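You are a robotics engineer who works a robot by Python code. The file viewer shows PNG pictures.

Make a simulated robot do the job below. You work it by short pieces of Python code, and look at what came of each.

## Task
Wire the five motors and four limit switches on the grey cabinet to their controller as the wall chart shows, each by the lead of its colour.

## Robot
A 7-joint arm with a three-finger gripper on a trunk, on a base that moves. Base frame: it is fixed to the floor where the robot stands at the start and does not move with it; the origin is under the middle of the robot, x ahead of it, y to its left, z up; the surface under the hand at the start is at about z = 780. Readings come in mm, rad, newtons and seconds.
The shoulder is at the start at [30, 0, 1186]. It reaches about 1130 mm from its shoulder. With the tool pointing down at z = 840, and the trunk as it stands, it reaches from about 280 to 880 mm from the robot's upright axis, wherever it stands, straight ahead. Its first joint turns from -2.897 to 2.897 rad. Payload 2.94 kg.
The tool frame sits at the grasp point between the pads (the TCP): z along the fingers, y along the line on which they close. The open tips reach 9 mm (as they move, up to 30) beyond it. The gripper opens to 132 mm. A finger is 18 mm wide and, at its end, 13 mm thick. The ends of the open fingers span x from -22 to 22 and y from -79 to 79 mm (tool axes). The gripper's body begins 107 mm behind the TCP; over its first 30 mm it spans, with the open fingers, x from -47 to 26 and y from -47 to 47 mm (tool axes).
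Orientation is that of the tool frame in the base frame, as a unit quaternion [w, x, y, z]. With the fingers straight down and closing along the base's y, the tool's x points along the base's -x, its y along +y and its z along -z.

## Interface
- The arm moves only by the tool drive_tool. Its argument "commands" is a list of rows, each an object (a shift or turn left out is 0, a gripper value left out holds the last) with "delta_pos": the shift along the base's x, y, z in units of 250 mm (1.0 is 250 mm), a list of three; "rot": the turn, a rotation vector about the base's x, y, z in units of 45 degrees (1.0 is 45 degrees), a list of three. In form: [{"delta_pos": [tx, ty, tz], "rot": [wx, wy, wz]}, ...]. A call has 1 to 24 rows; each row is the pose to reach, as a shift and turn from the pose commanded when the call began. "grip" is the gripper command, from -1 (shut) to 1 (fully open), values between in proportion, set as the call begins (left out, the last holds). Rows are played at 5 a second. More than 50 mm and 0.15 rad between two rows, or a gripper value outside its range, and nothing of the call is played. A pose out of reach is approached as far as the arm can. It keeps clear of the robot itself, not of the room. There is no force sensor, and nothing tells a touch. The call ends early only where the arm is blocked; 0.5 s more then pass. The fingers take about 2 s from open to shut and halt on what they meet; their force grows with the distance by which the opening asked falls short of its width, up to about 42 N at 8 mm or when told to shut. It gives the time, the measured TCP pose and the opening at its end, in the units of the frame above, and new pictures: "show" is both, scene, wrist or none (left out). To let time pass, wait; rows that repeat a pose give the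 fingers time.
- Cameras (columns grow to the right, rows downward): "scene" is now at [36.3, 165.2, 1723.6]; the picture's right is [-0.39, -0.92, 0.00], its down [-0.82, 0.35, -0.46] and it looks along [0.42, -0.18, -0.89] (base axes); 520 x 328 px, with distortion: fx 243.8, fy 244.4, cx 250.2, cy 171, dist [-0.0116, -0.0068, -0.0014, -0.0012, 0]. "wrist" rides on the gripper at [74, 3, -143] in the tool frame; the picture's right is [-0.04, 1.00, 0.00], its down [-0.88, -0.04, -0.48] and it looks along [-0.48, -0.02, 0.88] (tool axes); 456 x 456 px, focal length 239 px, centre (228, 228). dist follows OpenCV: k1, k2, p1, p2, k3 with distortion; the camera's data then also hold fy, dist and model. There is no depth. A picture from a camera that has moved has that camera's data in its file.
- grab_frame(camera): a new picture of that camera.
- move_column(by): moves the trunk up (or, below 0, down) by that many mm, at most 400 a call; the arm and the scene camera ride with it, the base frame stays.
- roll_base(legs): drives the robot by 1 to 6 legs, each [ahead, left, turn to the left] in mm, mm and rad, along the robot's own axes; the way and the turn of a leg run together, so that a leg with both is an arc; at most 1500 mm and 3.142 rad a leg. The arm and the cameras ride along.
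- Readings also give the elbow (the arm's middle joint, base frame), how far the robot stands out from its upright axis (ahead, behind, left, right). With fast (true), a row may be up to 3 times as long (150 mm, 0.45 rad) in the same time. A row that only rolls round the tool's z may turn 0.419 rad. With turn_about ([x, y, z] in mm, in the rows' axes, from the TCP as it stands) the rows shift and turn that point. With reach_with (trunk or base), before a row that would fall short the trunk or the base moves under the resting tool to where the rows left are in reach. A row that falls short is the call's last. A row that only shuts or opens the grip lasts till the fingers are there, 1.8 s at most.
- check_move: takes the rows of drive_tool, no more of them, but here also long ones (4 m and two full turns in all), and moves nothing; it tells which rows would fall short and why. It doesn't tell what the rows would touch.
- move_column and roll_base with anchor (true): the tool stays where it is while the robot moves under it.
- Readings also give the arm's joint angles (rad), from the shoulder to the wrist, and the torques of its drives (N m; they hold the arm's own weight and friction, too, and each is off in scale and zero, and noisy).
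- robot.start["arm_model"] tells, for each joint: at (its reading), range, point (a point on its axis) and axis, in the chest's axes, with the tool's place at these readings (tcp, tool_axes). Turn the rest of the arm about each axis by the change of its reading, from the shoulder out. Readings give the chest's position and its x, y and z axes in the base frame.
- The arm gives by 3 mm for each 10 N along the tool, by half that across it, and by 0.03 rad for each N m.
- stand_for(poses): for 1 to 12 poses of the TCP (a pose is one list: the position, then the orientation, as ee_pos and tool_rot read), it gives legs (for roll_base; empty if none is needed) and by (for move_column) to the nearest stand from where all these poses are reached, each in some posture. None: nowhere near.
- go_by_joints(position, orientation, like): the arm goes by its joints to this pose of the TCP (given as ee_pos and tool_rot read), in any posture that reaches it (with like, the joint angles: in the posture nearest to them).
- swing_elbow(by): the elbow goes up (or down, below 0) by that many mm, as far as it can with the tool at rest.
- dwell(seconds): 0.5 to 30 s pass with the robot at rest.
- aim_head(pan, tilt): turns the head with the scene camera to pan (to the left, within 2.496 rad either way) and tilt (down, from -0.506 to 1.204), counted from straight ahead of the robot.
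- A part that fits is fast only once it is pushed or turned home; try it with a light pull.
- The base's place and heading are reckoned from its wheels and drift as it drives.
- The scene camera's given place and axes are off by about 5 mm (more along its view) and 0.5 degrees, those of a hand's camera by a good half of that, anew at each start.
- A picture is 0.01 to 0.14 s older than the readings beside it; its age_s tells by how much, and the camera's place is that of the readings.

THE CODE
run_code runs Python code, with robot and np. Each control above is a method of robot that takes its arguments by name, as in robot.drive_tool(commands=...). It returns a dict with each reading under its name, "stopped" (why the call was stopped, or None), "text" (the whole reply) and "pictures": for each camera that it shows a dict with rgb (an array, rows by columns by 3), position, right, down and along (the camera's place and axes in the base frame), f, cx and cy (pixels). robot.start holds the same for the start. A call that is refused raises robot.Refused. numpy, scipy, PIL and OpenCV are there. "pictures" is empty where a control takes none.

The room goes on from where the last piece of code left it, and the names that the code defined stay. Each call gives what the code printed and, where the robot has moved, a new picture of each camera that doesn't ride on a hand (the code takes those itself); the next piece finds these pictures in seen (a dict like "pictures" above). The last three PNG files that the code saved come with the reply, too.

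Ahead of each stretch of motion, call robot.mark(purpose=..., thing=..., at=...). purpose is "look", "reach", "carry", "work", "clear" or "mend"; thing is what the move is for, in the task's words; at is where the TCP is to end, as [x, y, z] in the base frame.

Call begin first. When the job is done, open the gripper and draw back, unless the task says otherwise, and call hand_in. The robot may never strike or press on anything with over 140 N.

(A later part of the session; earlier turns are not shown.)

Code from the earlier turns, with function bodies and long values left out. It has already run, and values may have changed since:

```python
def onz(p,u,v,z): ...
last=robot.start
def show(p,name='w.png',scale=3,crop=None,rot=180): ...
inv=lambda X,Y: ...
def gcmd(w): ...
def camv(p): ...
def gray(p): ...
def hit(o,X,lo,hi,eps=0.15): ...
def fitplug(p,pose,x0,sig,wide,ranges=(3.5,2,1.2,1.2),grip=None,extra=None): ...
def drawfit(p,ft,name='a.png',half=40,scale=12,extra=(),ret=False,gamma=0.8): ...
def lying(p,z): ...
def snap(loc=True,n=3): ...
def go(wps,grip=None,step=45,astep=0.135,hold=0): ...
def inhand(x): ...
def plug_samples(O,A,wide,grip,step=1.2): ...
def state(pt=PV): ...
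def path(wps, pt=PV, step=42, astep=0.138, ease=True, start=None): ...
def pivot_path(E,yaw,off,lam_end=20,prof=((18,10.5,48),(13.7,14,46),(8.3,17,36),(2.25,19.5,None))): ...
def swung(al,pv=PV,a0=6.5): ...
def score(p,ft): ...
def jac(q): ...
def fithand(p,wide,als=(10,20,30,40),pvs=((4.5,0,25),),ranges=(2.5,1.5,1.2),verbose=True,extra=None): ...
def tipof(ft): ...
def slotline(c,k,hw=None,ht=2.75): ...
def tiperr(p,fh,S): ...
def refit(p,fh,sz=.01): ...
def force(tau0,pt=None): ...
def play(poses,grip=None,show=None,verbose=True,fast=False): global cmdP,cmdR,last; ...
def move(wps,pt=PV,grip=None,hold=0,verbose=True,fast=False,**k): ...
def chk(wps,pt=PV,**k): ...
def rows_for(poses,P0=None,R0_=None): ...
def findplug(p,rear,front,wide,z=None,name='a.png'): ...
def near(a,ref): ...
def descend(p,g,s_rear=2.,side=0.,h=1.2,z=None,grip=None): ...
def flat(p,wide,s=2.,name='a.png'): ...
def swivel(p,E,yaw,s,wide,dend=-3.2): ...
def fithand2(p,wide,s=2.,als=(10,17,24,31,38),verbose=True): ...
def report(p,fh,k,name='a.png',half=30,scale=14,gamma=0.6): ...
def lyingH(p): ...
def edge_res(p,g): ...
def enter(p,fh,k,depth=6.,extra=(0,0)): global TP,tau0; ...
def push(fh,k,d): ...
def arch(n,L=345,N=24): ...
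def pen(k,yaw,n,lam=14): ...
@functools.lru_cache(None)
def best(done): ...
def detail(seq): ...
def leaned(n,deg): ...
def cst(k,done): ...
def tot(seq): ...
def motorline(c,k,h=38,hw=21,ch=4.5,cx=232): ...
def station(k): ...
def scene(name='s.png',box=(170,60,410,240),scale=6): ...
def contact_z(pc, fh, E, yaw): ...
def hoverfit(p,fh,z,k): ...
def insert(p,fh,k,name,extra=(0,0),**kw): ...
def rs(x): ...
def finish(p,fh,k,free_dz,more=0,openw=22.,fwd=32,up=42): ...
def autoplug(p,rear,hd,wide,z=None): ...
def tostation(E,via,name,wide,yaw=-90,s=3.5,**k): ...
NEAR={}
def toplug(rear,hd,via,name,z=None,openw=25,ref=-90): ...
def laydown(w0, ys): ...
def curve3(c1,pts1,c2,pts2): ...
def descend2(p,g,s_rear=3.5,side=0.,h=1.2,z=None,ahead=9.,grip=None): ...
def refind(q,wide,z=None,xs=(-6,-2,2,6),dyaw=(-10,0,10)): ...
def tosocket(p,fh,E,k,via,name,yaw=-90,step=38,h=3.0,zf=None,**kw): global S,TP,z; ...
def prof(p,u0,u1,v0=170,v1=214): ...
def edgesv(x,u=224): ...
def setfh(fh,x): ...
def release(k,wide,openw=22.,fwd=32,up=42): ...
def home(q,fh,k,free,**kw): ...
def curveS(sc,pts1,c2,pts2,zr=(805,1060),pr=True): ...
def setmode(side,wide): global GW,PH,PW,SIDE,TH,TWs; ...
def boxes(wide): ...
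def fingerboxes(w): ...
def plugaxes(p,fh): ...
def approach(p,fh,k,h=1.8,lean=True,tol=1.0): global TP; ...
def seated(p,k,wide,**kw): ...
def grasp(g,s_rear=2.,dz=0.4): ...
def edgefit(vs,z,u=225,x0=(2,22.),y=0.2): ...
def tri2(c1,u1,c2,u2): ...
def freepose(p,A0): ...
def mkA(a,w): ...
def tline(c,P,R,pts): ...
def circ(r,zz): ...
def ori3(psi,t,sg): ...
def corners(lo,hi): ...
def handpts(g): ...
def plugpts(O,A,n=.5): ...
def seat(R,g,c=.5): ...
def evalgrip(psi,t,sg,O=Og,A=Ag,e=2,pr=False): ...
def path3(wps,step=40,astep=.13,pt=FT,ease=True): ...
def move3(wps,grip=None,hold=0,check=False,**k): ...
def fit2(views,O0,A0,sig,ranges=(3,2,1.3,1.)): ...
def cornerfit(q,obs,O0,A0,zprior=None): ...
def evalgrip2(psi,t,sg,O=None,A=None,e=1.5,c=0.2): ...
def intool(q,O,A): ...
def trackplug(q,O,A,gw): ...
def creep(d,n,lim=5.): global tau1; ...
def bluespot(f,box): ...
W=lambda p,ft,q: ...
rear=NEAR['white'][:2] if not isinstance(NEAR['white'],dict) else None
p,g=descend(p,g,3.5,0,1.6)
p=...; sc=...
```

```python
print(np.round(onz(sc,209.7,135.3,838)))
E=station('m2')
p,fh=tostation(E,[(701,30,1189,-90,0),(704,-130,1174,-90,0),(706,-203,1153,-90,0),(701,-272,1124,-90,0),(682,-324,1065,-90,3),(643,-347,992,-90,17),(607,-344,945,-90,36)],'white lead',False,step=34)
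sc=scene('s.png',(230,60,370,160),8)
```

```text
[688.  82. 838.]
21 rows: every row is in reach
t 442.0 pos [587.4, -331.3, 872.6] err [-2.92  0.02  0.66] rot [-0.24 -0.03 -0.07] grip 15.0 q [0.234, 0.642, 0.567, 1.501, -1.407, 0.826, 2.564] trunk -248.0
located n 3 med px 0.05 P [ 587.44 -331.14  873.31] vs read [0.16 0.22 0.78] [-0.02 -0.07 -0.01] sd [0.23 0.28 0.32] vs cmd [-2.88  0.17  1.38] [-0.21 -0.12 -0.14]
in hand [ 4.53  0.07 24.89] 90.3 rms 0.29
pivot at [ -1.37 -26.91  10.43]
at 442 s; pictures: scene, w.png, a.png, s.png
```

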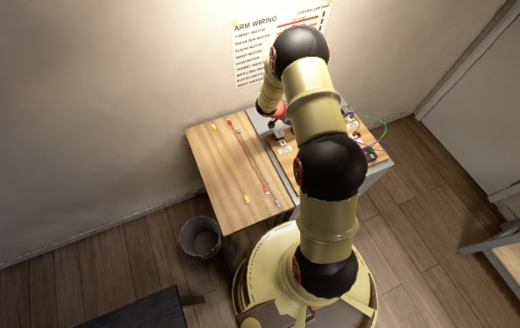

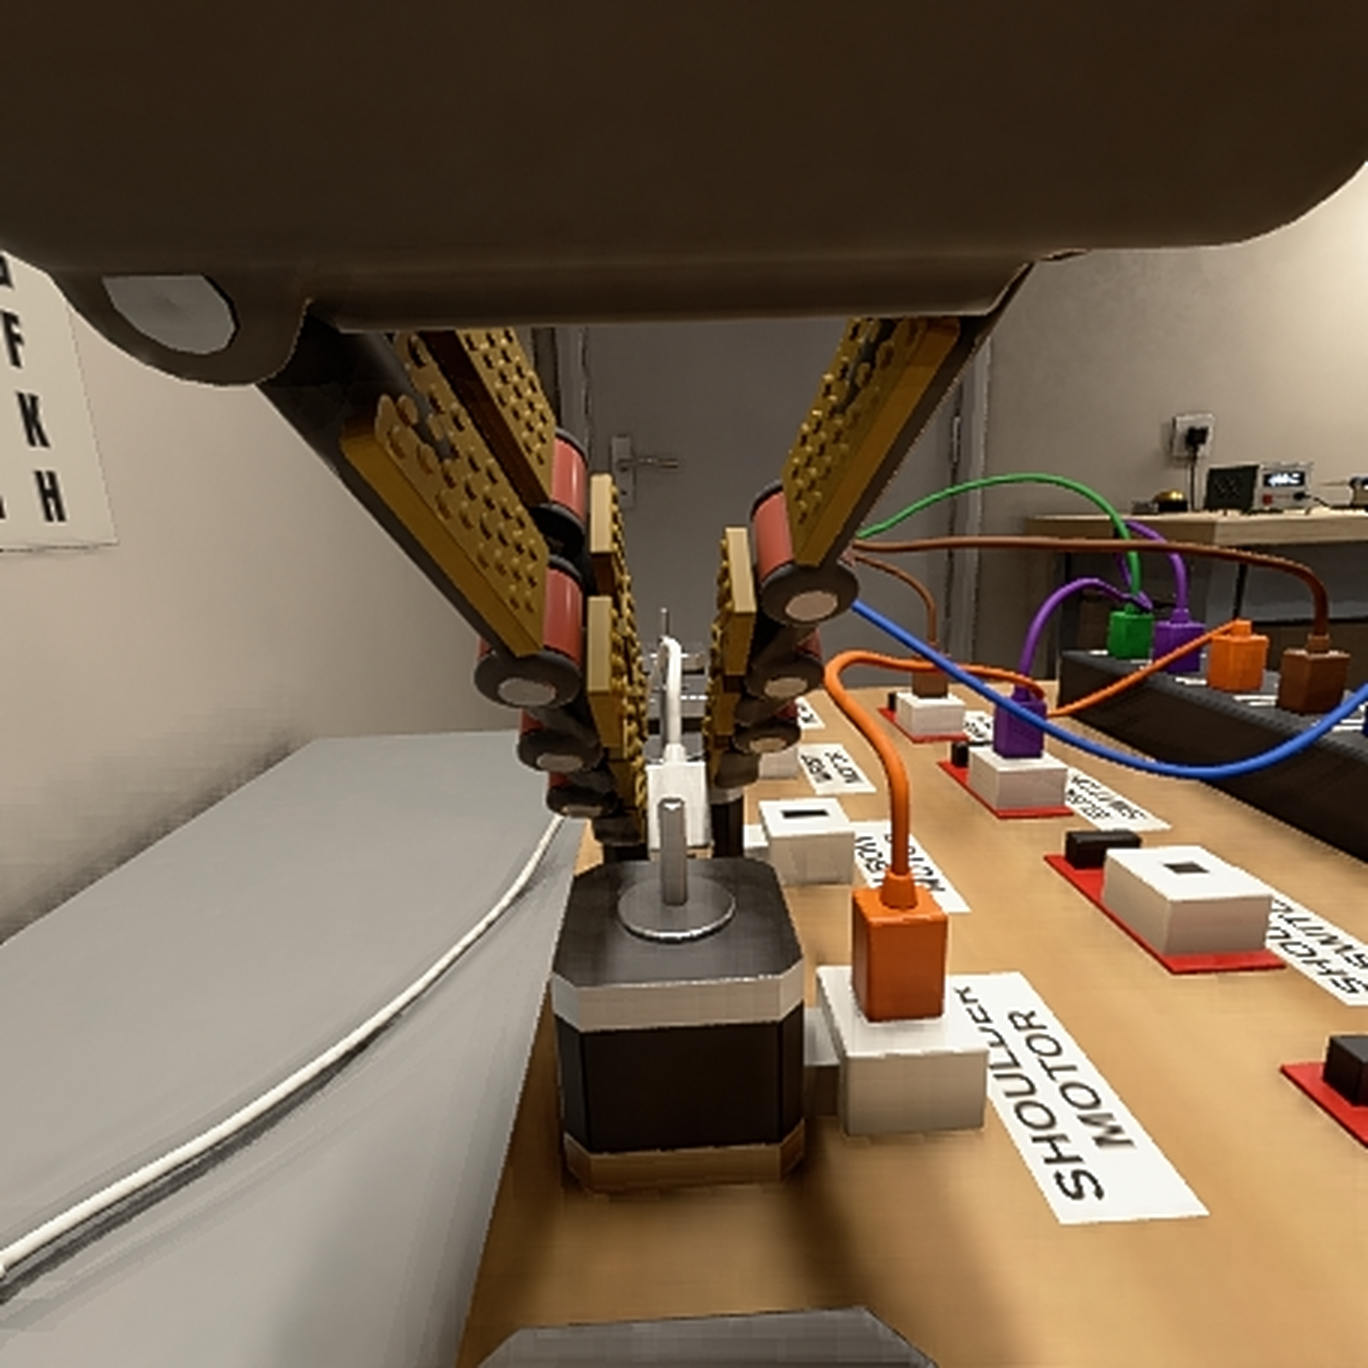

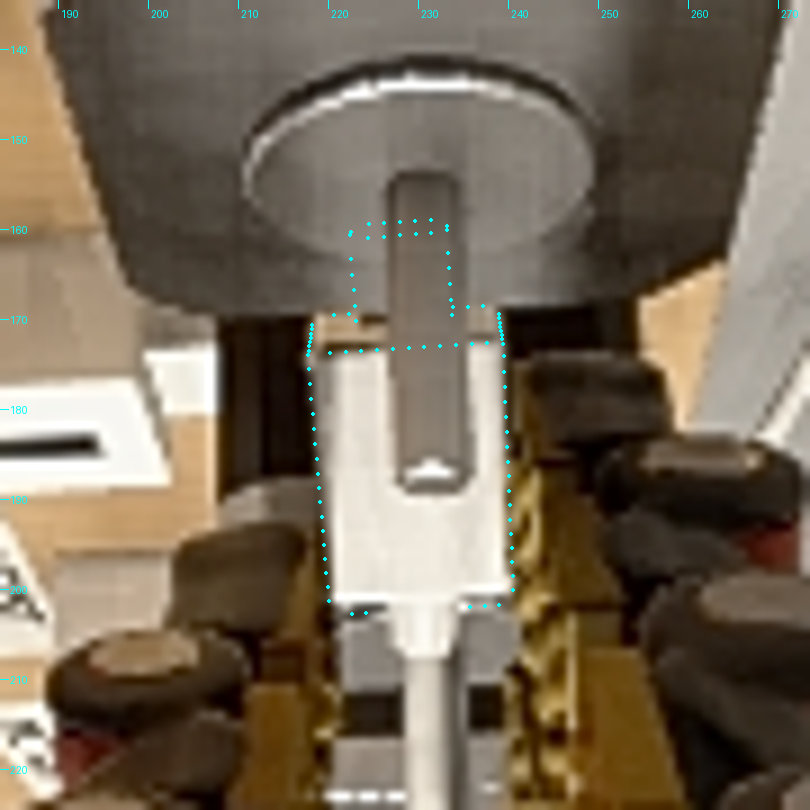

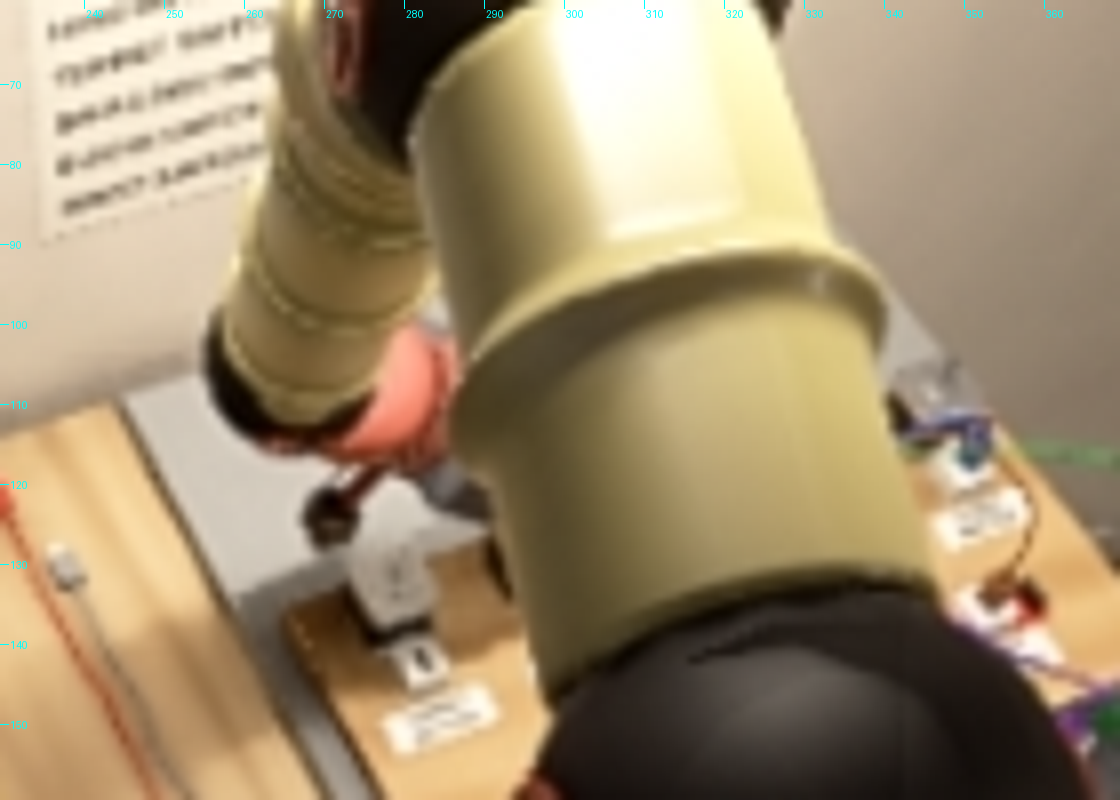

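```python
print(np.round(onz(camv(p),*inv(0,1270),787)))
robot.mark(purpose='work',thing='white lead plug',at=list(E+[0,0,50]))
p,fh=swivel(p,E,-90,4.4,False,-2.8)
prof(p,222,225,172,212);print(edgesv(fh['x'],223.5))
```

```text
[ 713. -282.  787.]
t 444.9 pos [588.5, -315.4, 888.5] err [-0.32 -2.04  1.7 ] rot [-0.52  0.29 -0.22] grip 15.0 q [0.377, 0.618, 0.347, 1.607, -0.693, 0.536, 1.792] trunk -258.0
located n 4 med px 0.12 P [ 588.01 -314.46  889.02] vs read [0.17 0.64 0.79] [-0.04 -0.01  0.02] sd [0.32 0.31 0.47] vs cmd [-0.81 -1.11  2.22] [-0.46  0.14 -0.17]
in hand [ 2.41  0.12 22.62] alpha 23.3 rms 0.25 [0.82 0.12 0.33 0.35]
tongue top root/tip (back,up) [(np.float64(-1.5), np.float64(3.7)), (np.float64(-1.8), np.float64(-4.0))]
172 [102  96  89] | 173 [99 93 86] | 174 [92 86 79] | 175 [82 77 70] | 176 [79 73 67] | 177 [67 62 56] | 178 [55 49 44] | 179 [53 47 40] | 180 [40 32 24] | 181 [48 39 29] | 182 [50 40 29] | 183 [50 40 29] | 184 [51 41 30] | 185 [55 45 34] | 186 [58 48 37] | 187 [62 52 40] | 188 [64 54 43] | 189 [62 51 40] | 190 [66 55 44] | 191 [70 59 48] | 192 [66 55 44] | 193 [63 53 42] | 194 [64 54 43] | 195 [66 56 45] | 196 [64 54 42] | 197 [74 65 52] | 198 [146 138 124] | 199 [175 166 151] | 200 [162 153 138] | 201 [165 156 141] | 202 [169 160 145] | 203 [170 160 145] | 204 [172 162 148] | 205 [173 163 148] | 206 [176 166 151] | 207 [182 173 158] | 208 [200 191 178] | 209 [80 71 60] | 210 [18  8  1] | 211 [24 12  4] | 
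[175.67 178.73 198.57 208.78]
at 445 s; pictures: scene, a.png
```

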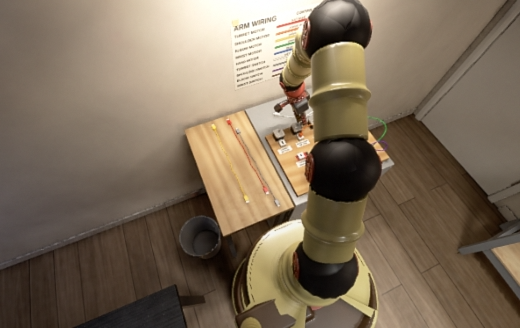

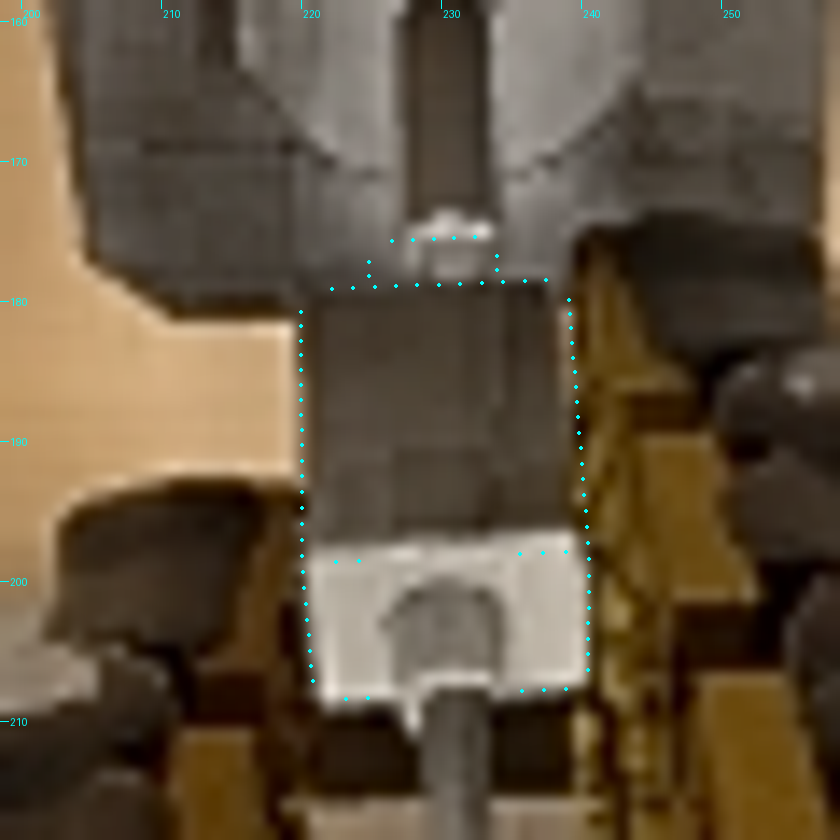

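```python
xa=edgefit([np.nan,179.5,197.8,208.8],22.5,223.5,x0=(2.4,21.),y=.1)
fh=setfh(fh,[xa[0],.12,22.5,np.radians(xa[1]),0,0])
p,fh=tosocket(p,fh,E,'s1',[(586,-325,905),(535,-285,935),(470,-257,892)],'white lead plug',yaw=-90,zf=22.5,step=34)
```

```text
z 22.5 x,alpha [ 2.75 19.54] res [ 0.02  0.03 -0.06]
9 rows: every row is in reach
t 447.5 pos [455.4, -247.9, 878.4] err [-2.15  0.69  2.44] rot [-0.01  0.03  0.06] grip 15.0 q [0.367, 0.323, 0.595, 1.883, -0.963, 0.37, 2.115] trunk -258.0
located n 20 med px 0.13 P [ 454.5  -247.33  878.88] vs read [-0.14 -0.    0.16] [-0.02  0.01  0.01] sd [0.19 0.11 0.13] vs cmd [-3.05  1.26  2.92] [0.01 0.04 0.01]
[(20.7, 2.9, 1.94), (20.8, 2.9, 1.97), (20.9, 2.9, 1.93), (21.0, 2.8, 1.96), (21.0, 2.8, 1.96)] -> [ 2.86 -0.07 22.5 ] 20.8
s1 tip err [-2.53  2.03  5.9 ] axis tilt [-0.55  2.27] yaw 0.2
at 448 s; pictures: scene, w.png, a.png
```

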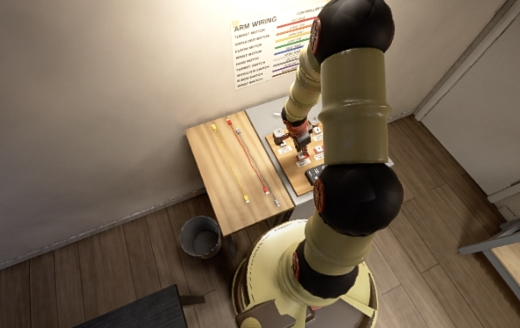

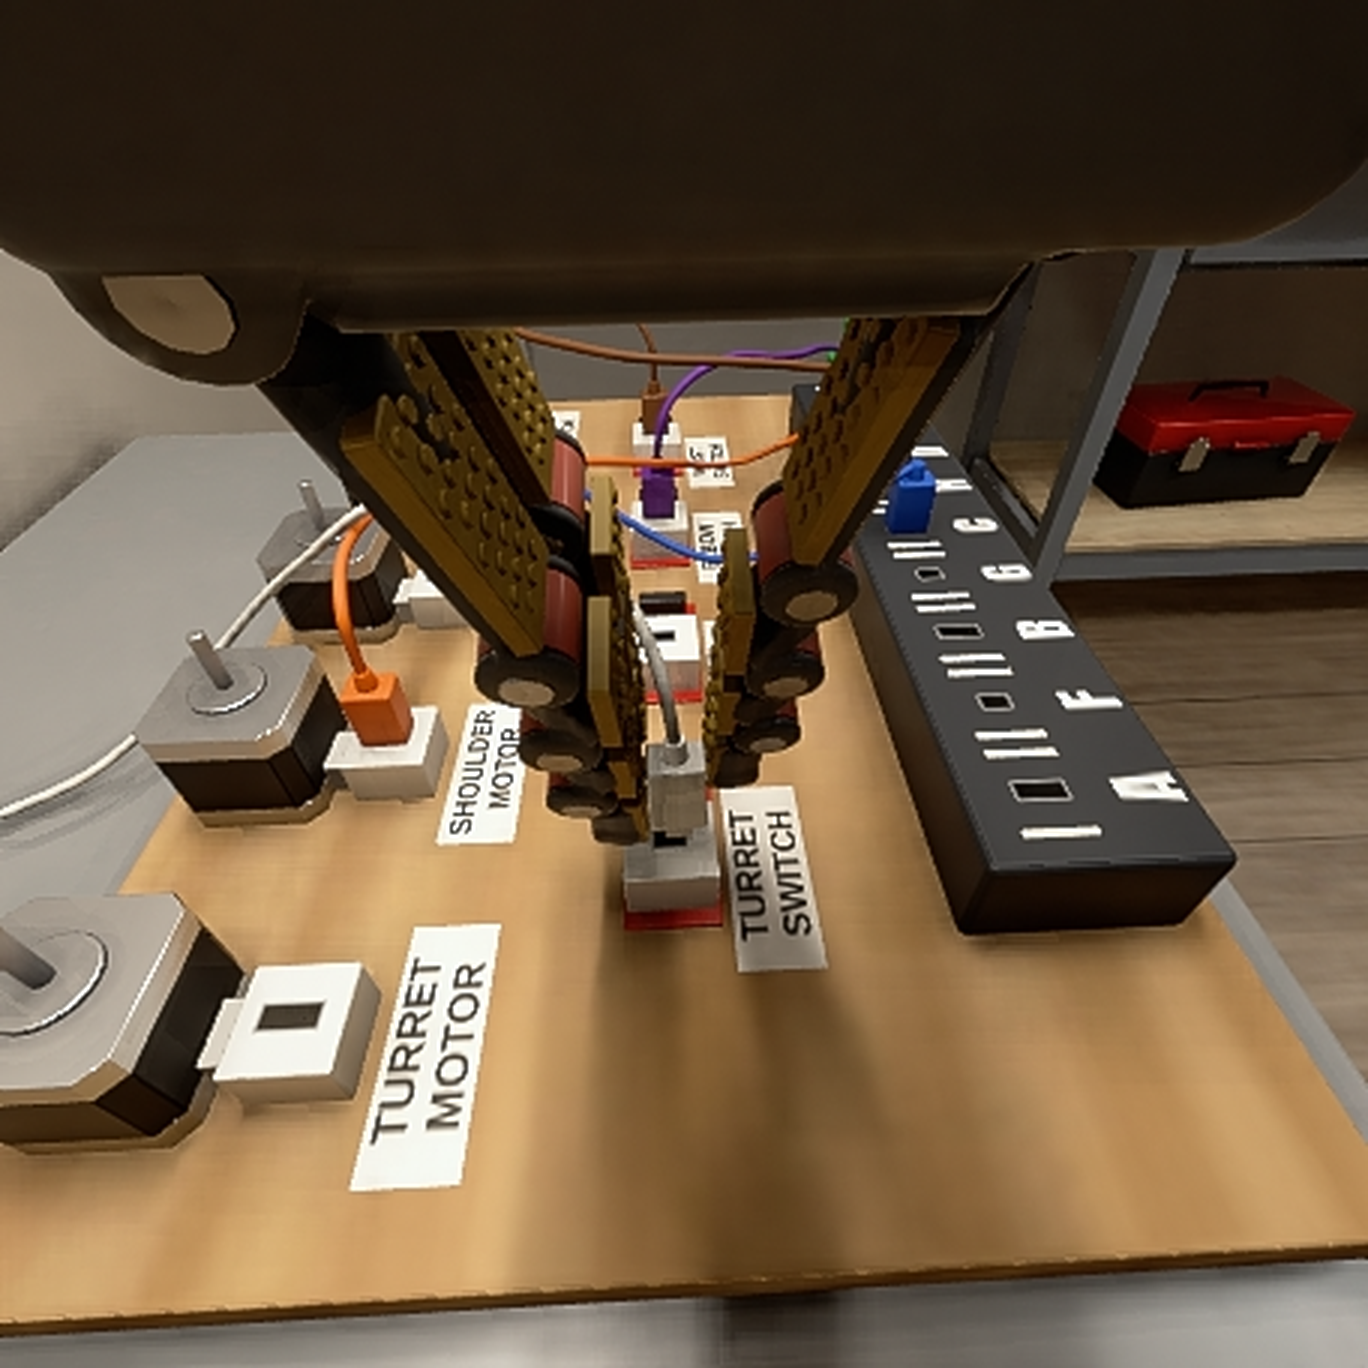

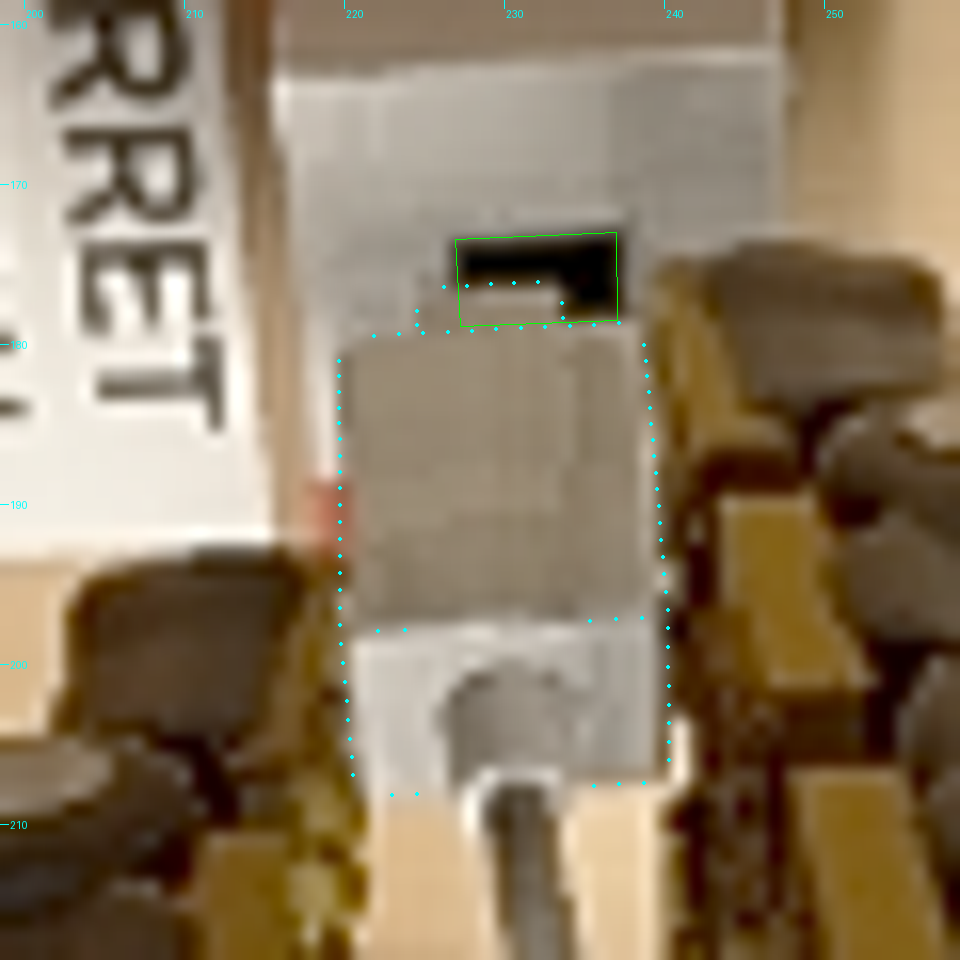

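```python
p=approach(p,fh,'s1',h=1.7)
e=report(p,fh,'s1',scale=16)
```

```text
t 448.4 pos [459.7, -247.4, 874.5] err [-0.38  1.17  2.91] rot [-0.22  0.19  0.03] grip 15.0 q [0.342, 0.307, 0.654, 1.843, -1.051, 0.4, 2.22] trunk -258.0
located n 19 med px 0.13 P [ 458.25 -247.78  874.36] vs read [-0.79 -0.12  0.81] [-0.03 -0.01 -0.02] sd [0.18 0.11 0.14] vs cmd [-1.83  0.79  2.77] [-0.22  0.12 -0.03]
s1 tip err [ 1.14 -0.68  1.57] axis tilt [-0.63 -0.23] yaw 0.1
at 448 s; pictures: scene, a.png
```

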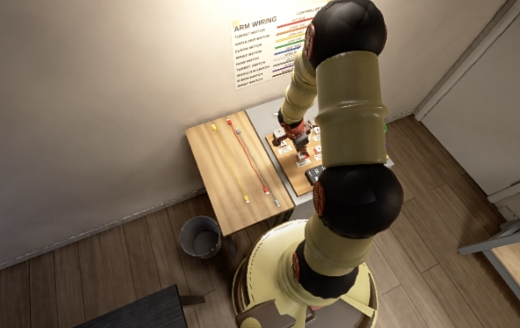

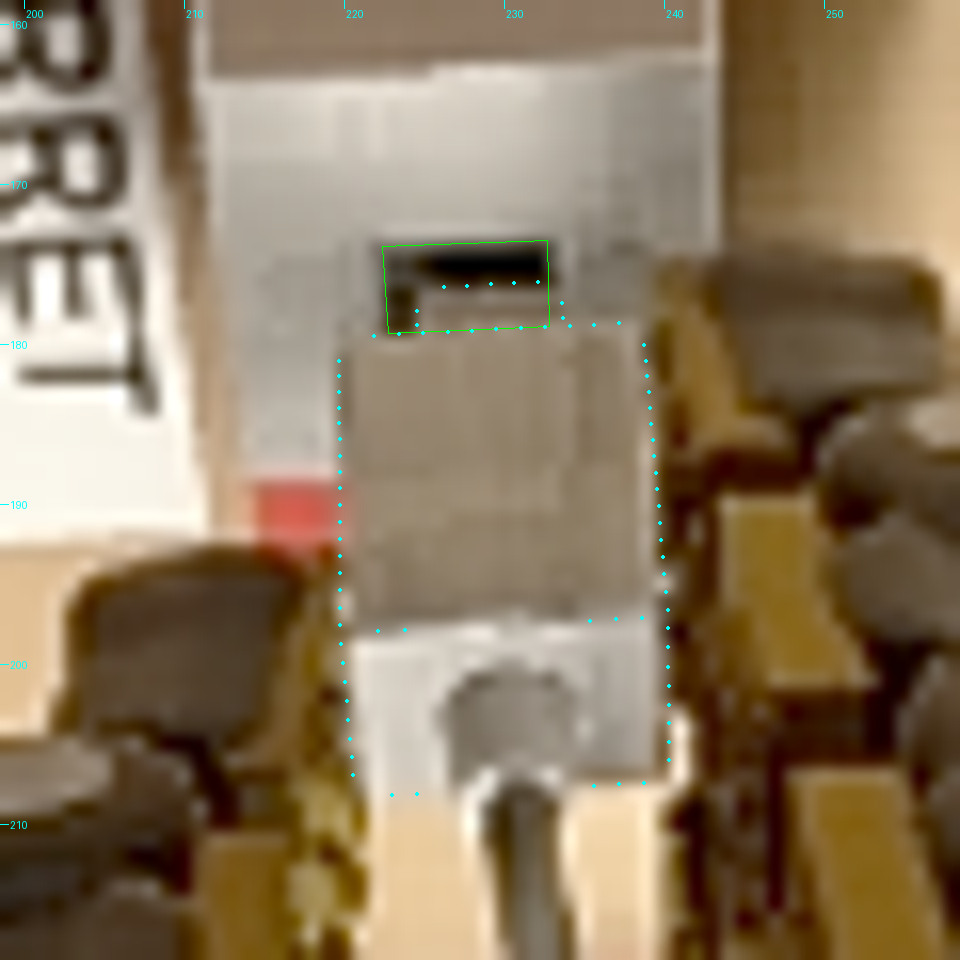

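```python
p,ok=insert(p,fh,'s1','white plug into the turret switch',extra=(-.25,.1),fwd=30,up=42)
print(ok)
```

```text
located n 17 med px 0.10 P [ 457.65 -247.42  870.45] vs read [-0.32 -0.1   0.42] [0.02 0.02 0.05] sd [0.18 0.11 0.13] vs cmd [-1.04  0.37  6.93] [-0.46  0.06 -0.08]
s1 tip err [ 0.58 -0.54 -2.31] axis tilt [-0.57 -0.47] yaw 0.1
F [-1.16 -1.88  8.78]
located n 18 med px 0.12 P [ 457.33 -245.79  865.27] vs read [-0.58  0.58  1.15] [-0.04 -0.04 -0.03] sd [0.17 0.1  0.13] vs cmd [-1.36  1.99 12.44] [-0.63  0.17 -0.18]
s1 tip err [ 0.16  0.94 -7.48] axis tilt [-0.68 -0.64] yaw -0.1
F [-6.57  0.24 27.52]
located n 17 med px 0.11 P [ 457.18 -246.32  865.35] vs read [-0.13 -1.15  0.58] [-0.02  0.01 -0.04] sd [0.17 0.1  0.13] vs cmd [-1.52  1.47  1.35] [0.04 0.06 0.  ]
s1 tip err [ 0.12  1.01 -7.46] axis tilt [-0.57  0.02] yaw 0.1
F [ 1.69  0.49 -6.64]
t 454.7 pos [456.6, -208.9, 907.8] err [-2.02  0.89  2.3 ] rot [ 0.11  0.17 -0.05] grip 22.0 q [0.264, 0.234, 0.62, 1.911, -0.929, 0.44, 2.169] trunk -258.0
located n 17 med px 0.09 P [ 457.26 -208.99  907.53] vs read [ 0.33 -0.54  0.29] [ 0.   -0.01 -0.02] sd [0.28 0.18 0.2 ] vs cmd [-1.36  0.8   2.03] [ 0.12  0.1  -0.06]
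s1 seat offset [0.12 0.01 0.1 ] tilt [-0.01  0.86] sd [0.17 0.2  0.4 ] rms 0.20
True
at 455 s; pictures: scene, a.png, b.png, w.png
```

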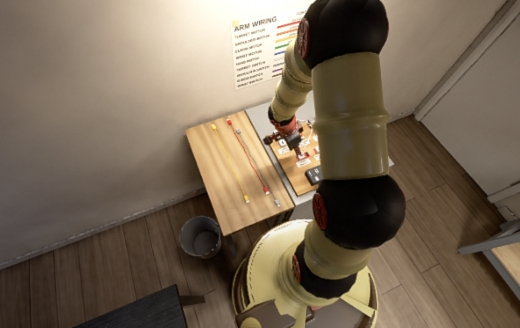

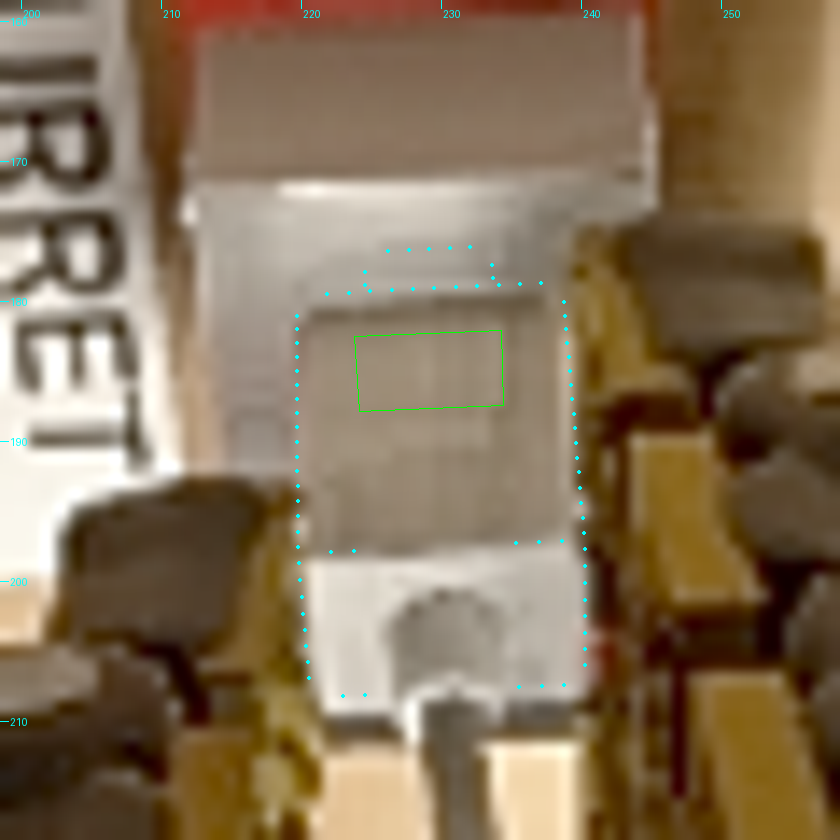

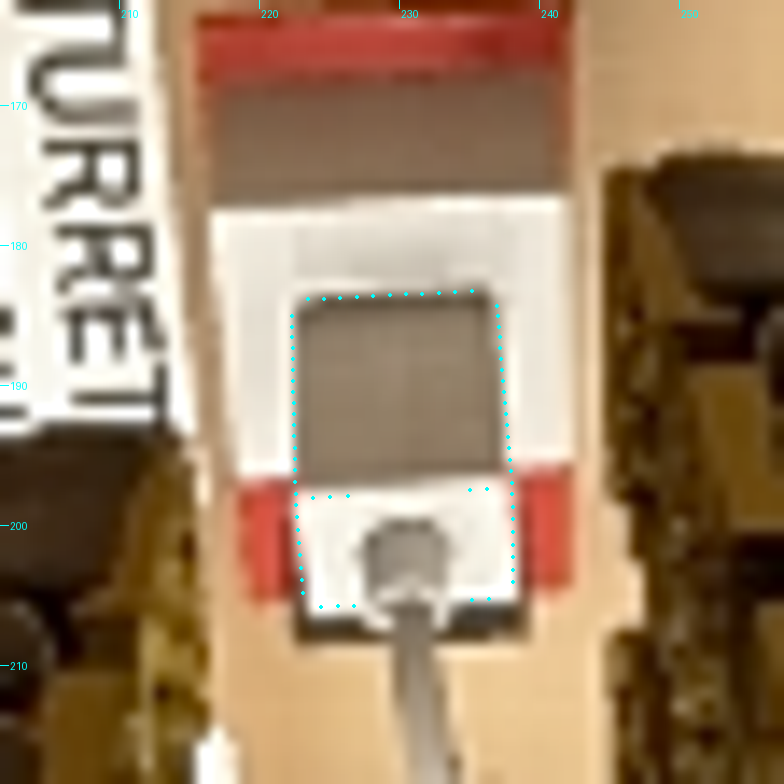

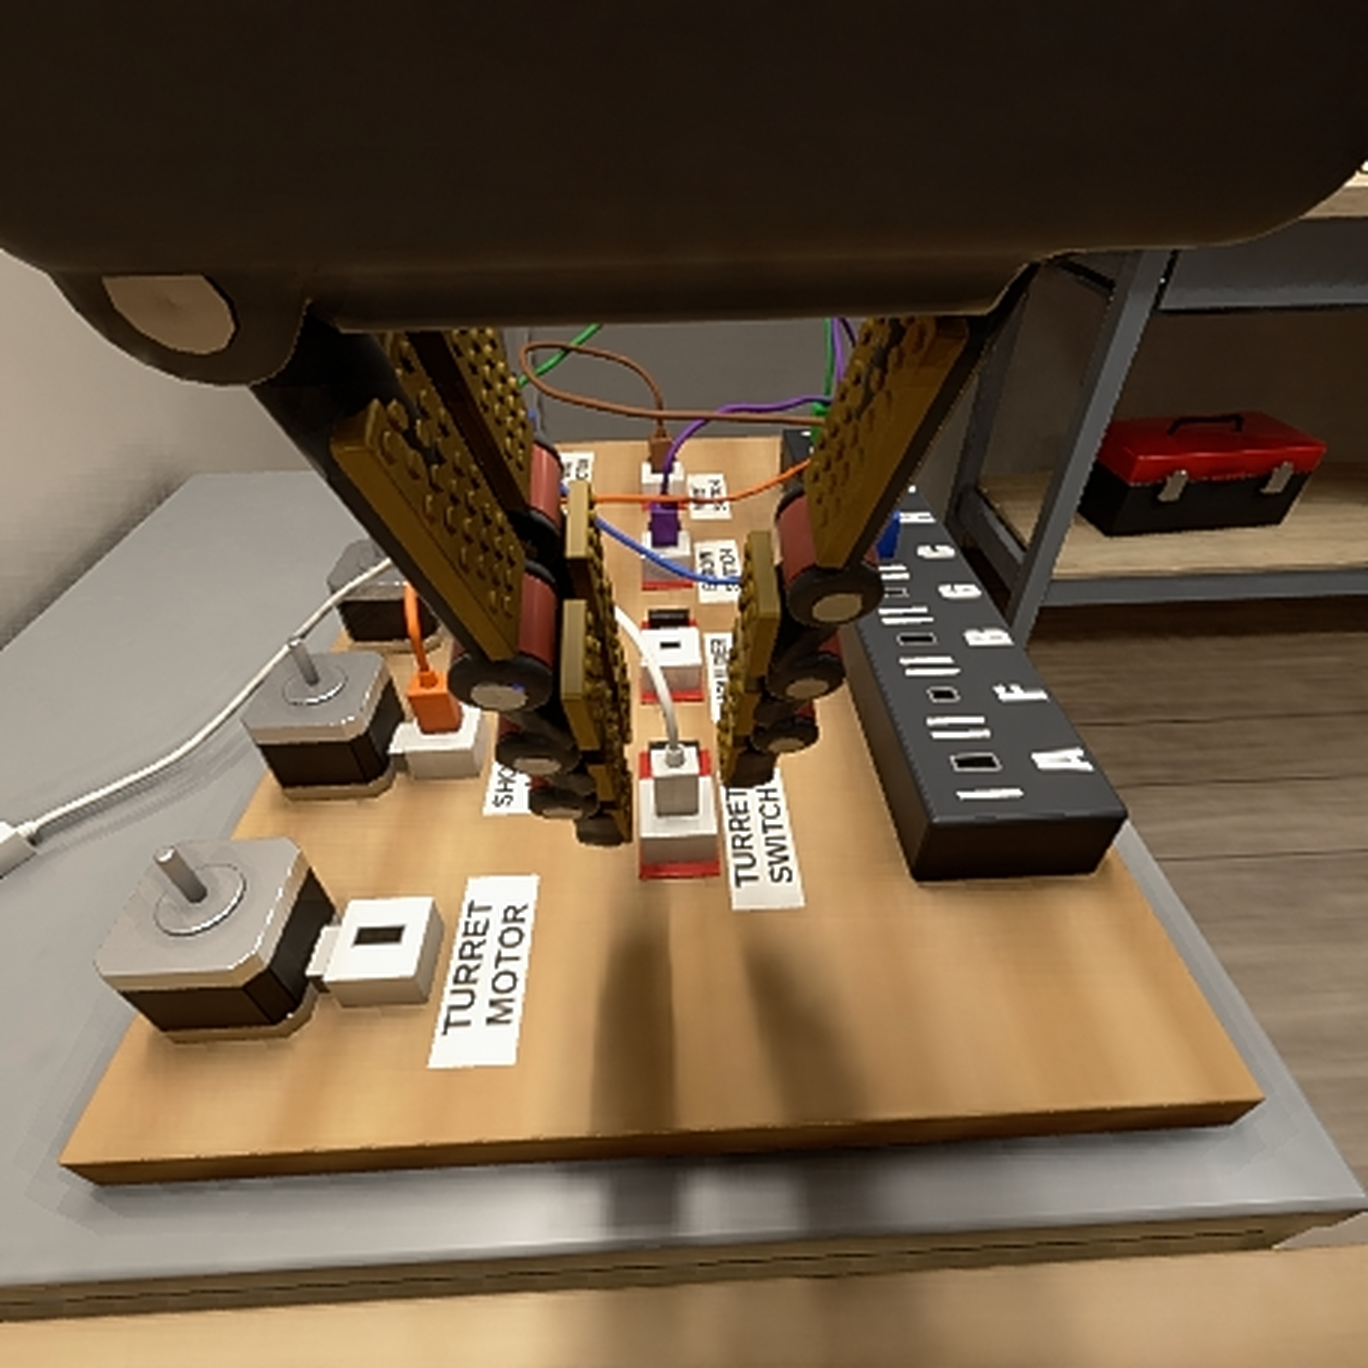

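```python
c=camv(p)
a_=onz(c,*inv(10,821),792);b_=onz(c,*inv(34,850),792);print(a_,b_)
print(onz(c,*inv(33,828),787),onz(c,*inv(110,792),785))
rear=(a_+b_)[:2]/2;d=b_-a_;hd=np.degrees(np.arctan2(-d[0],d[1]));print(rear,hd)
if not 0<hd<100: hd=45
p=toplug(rear,hd,[(520,-205,905,-100,12),(630,-235,895,-118,3),(690,-272,850,hd-180,0)],'free white plug',ref=-90)
g=autoplug(p,rear,hd,False)
```

```text
[ 720.92 -281.85  792.  ] [ 702.19 -267.04  792.  ]
[ 715.03 -281.99  787.  ] [ 696.6 -301.6  785. ]
[ 711.55 -274.45] 51.66784685940606
9 rows: every row is in reach
t 456.9 pos [709.7, -278.1, 847.2] err [-1.18 -0.91  4.  ] rot [0.   0.   0.18] grip 25.3 q [0.391, 0.939, 0.229, 1.169, 0.003, 0.799, 1.843] trunk -258.0
no board patches; P [ 709.85 -278.34  847.58] vs cmd [-1.03 -1.15  4.38]
plug rear [ 715.7  -278.27] heading 58.0 dz 0.1 rms 0.20 75
at 457 s; pictures: scene, w.png, a.png
```

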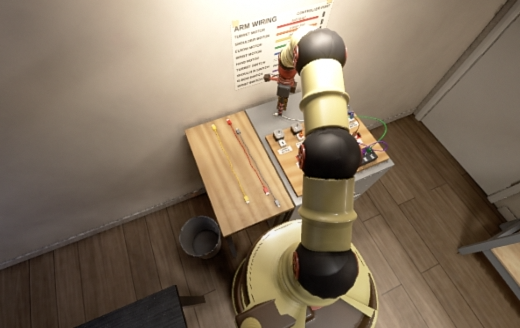

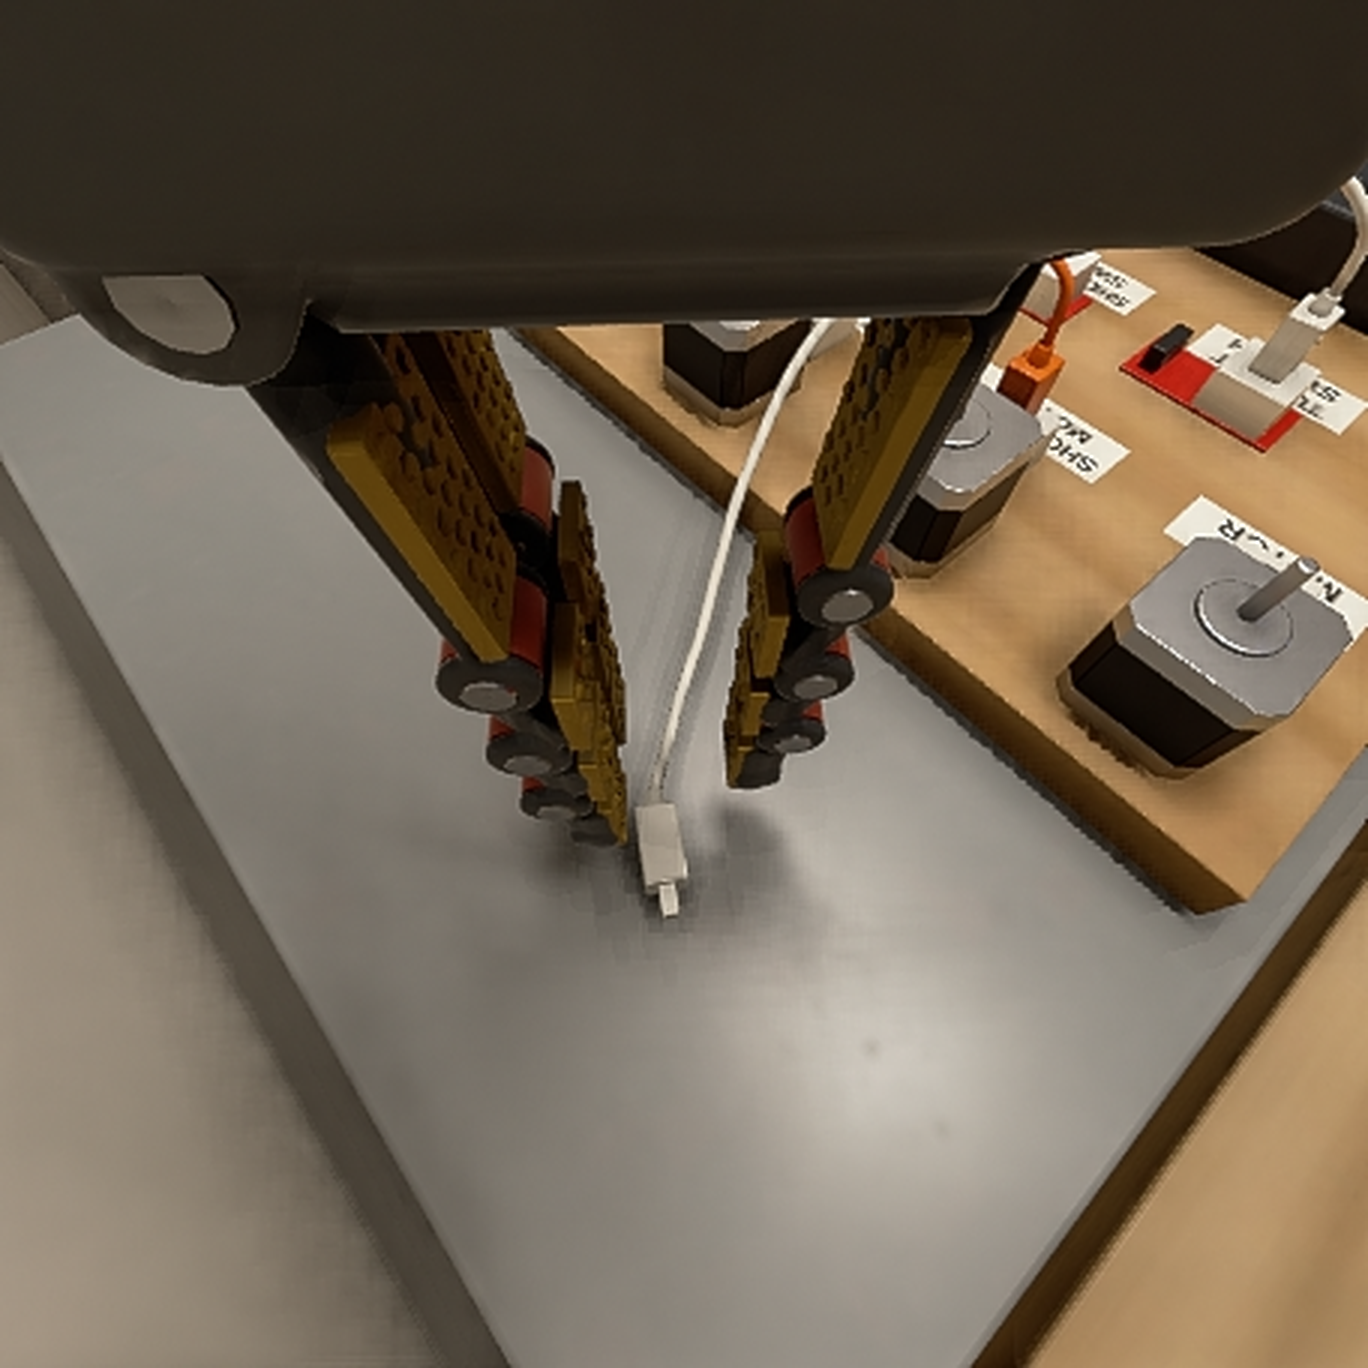

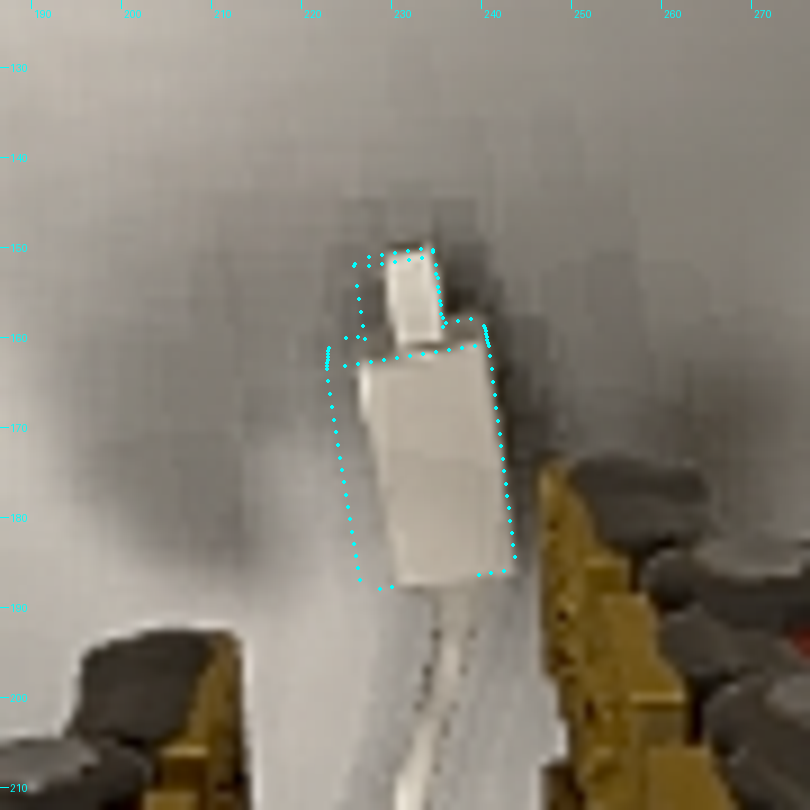

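```python
setmode(True,False)
g=autoplug(p,(716.5,-277),58,False)
if g['rms']<.4:
    p,g=descend(p,g,3.5,0,3.2,grip=gcmd(21))
```

```text
plug rear [ 717.77 -278.66] heading 59.2 dz 0.2 rms 0.32 93
t 458.1 pos [715.5, -280.7, 810.5] err [-1.51 -0.14  0.48] rot [ 0.09  0.31 -0.18] grip 21.0 q [0.391, 1.011, 0.23, 1.115, 0.003, 0.785, 1.717] trunk -258.0
no board patches; P [ 715.84 -280.85  811.63] vs cmd [-1.17 -0.29  1.61]
in tool [ 3.37  1.83 22.49] yaw err -0.1 rms 0.30 tip height 0.4 [-0.9, -40.65, -25.99, -9.85, 0.03, 0.2, -0.09]
at 458 s; pictures: scene, a.png, b.png
```

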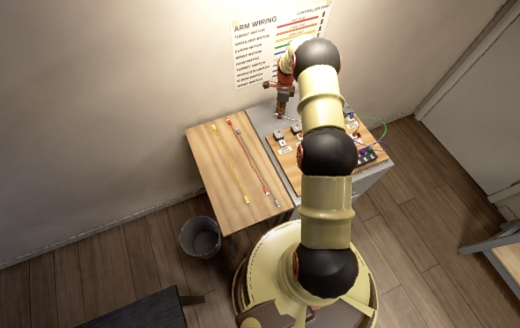

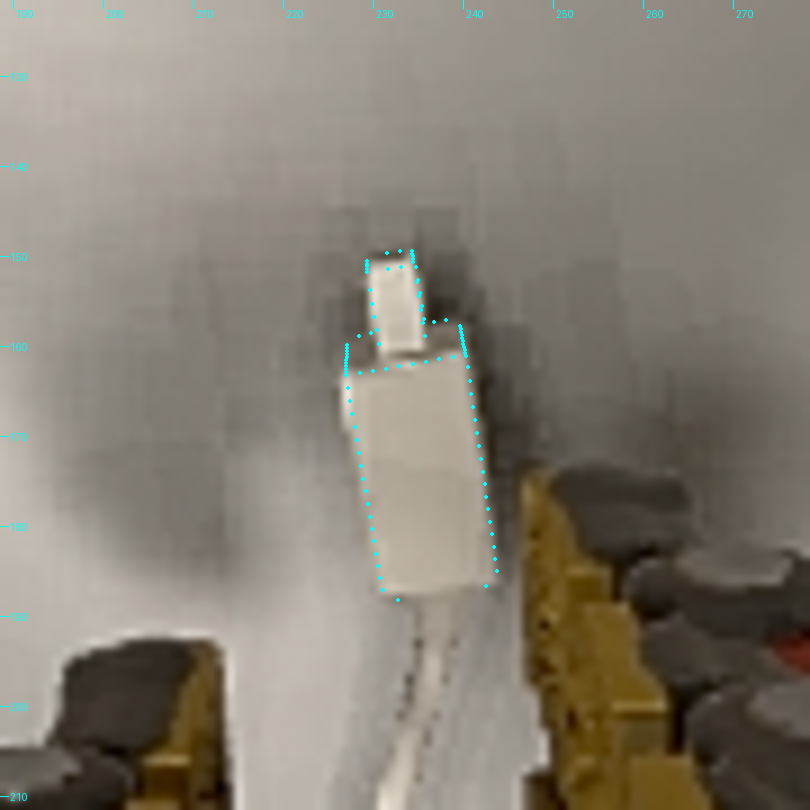

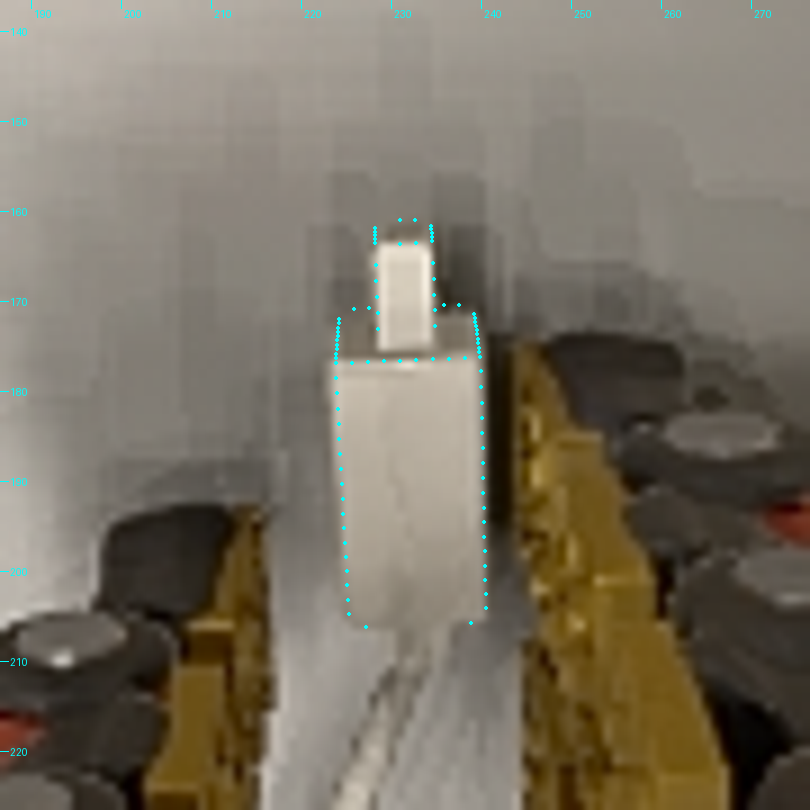

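```python
grasp(g,3.5,dz=3.2)
if 10.5<last['grip_width']<13.5:
    E=station('m1');w0=state();Ey=E[1]
    p,fh=tostation(E,[w0+[-5,2,38,2,0],(660,Ey-32,895,-106,14),(615,Ey-28,912,-95,36)],'free white plug',False)
```

```text
t 459.5 pos [718.3, -282.5, 814.9] err [-0.28 -1.    1.68] rot [-0.06  0.1  -0.24] grip 12.2 q [0.391, 1.005, 0.23, 1.115, 0.0, 0.785, 1.721] trunk -258.0
10 rows: every row is in reach
t 462.5 pos [589.0, -241.3, 874.4] err [-1.12  0.02  2.46] rot [-0.06 -0.   -0.  ] grip 12.2 q [0.075, 0.653, 0.567, 1.532, -1.309, 0.874, 2.634] trunk -258.0
located n 4 med px 0.09 P [ 589.69 -240.3   874.01] vs read [ 0.07  0.24 -0.34] [ 0.03 -0.05  0.  ] sd [0.25 0.5  0.45] vs cmd [-0.42  1.02  2.07] [-0.02 -0.06  0.03]
in hand [ 3.62  0.15 24.29] 90.4 rms 0.40
pivot at [  1.1  -25.99  11.08]
at 463 s; pictures: scene, w.png, a.png
```

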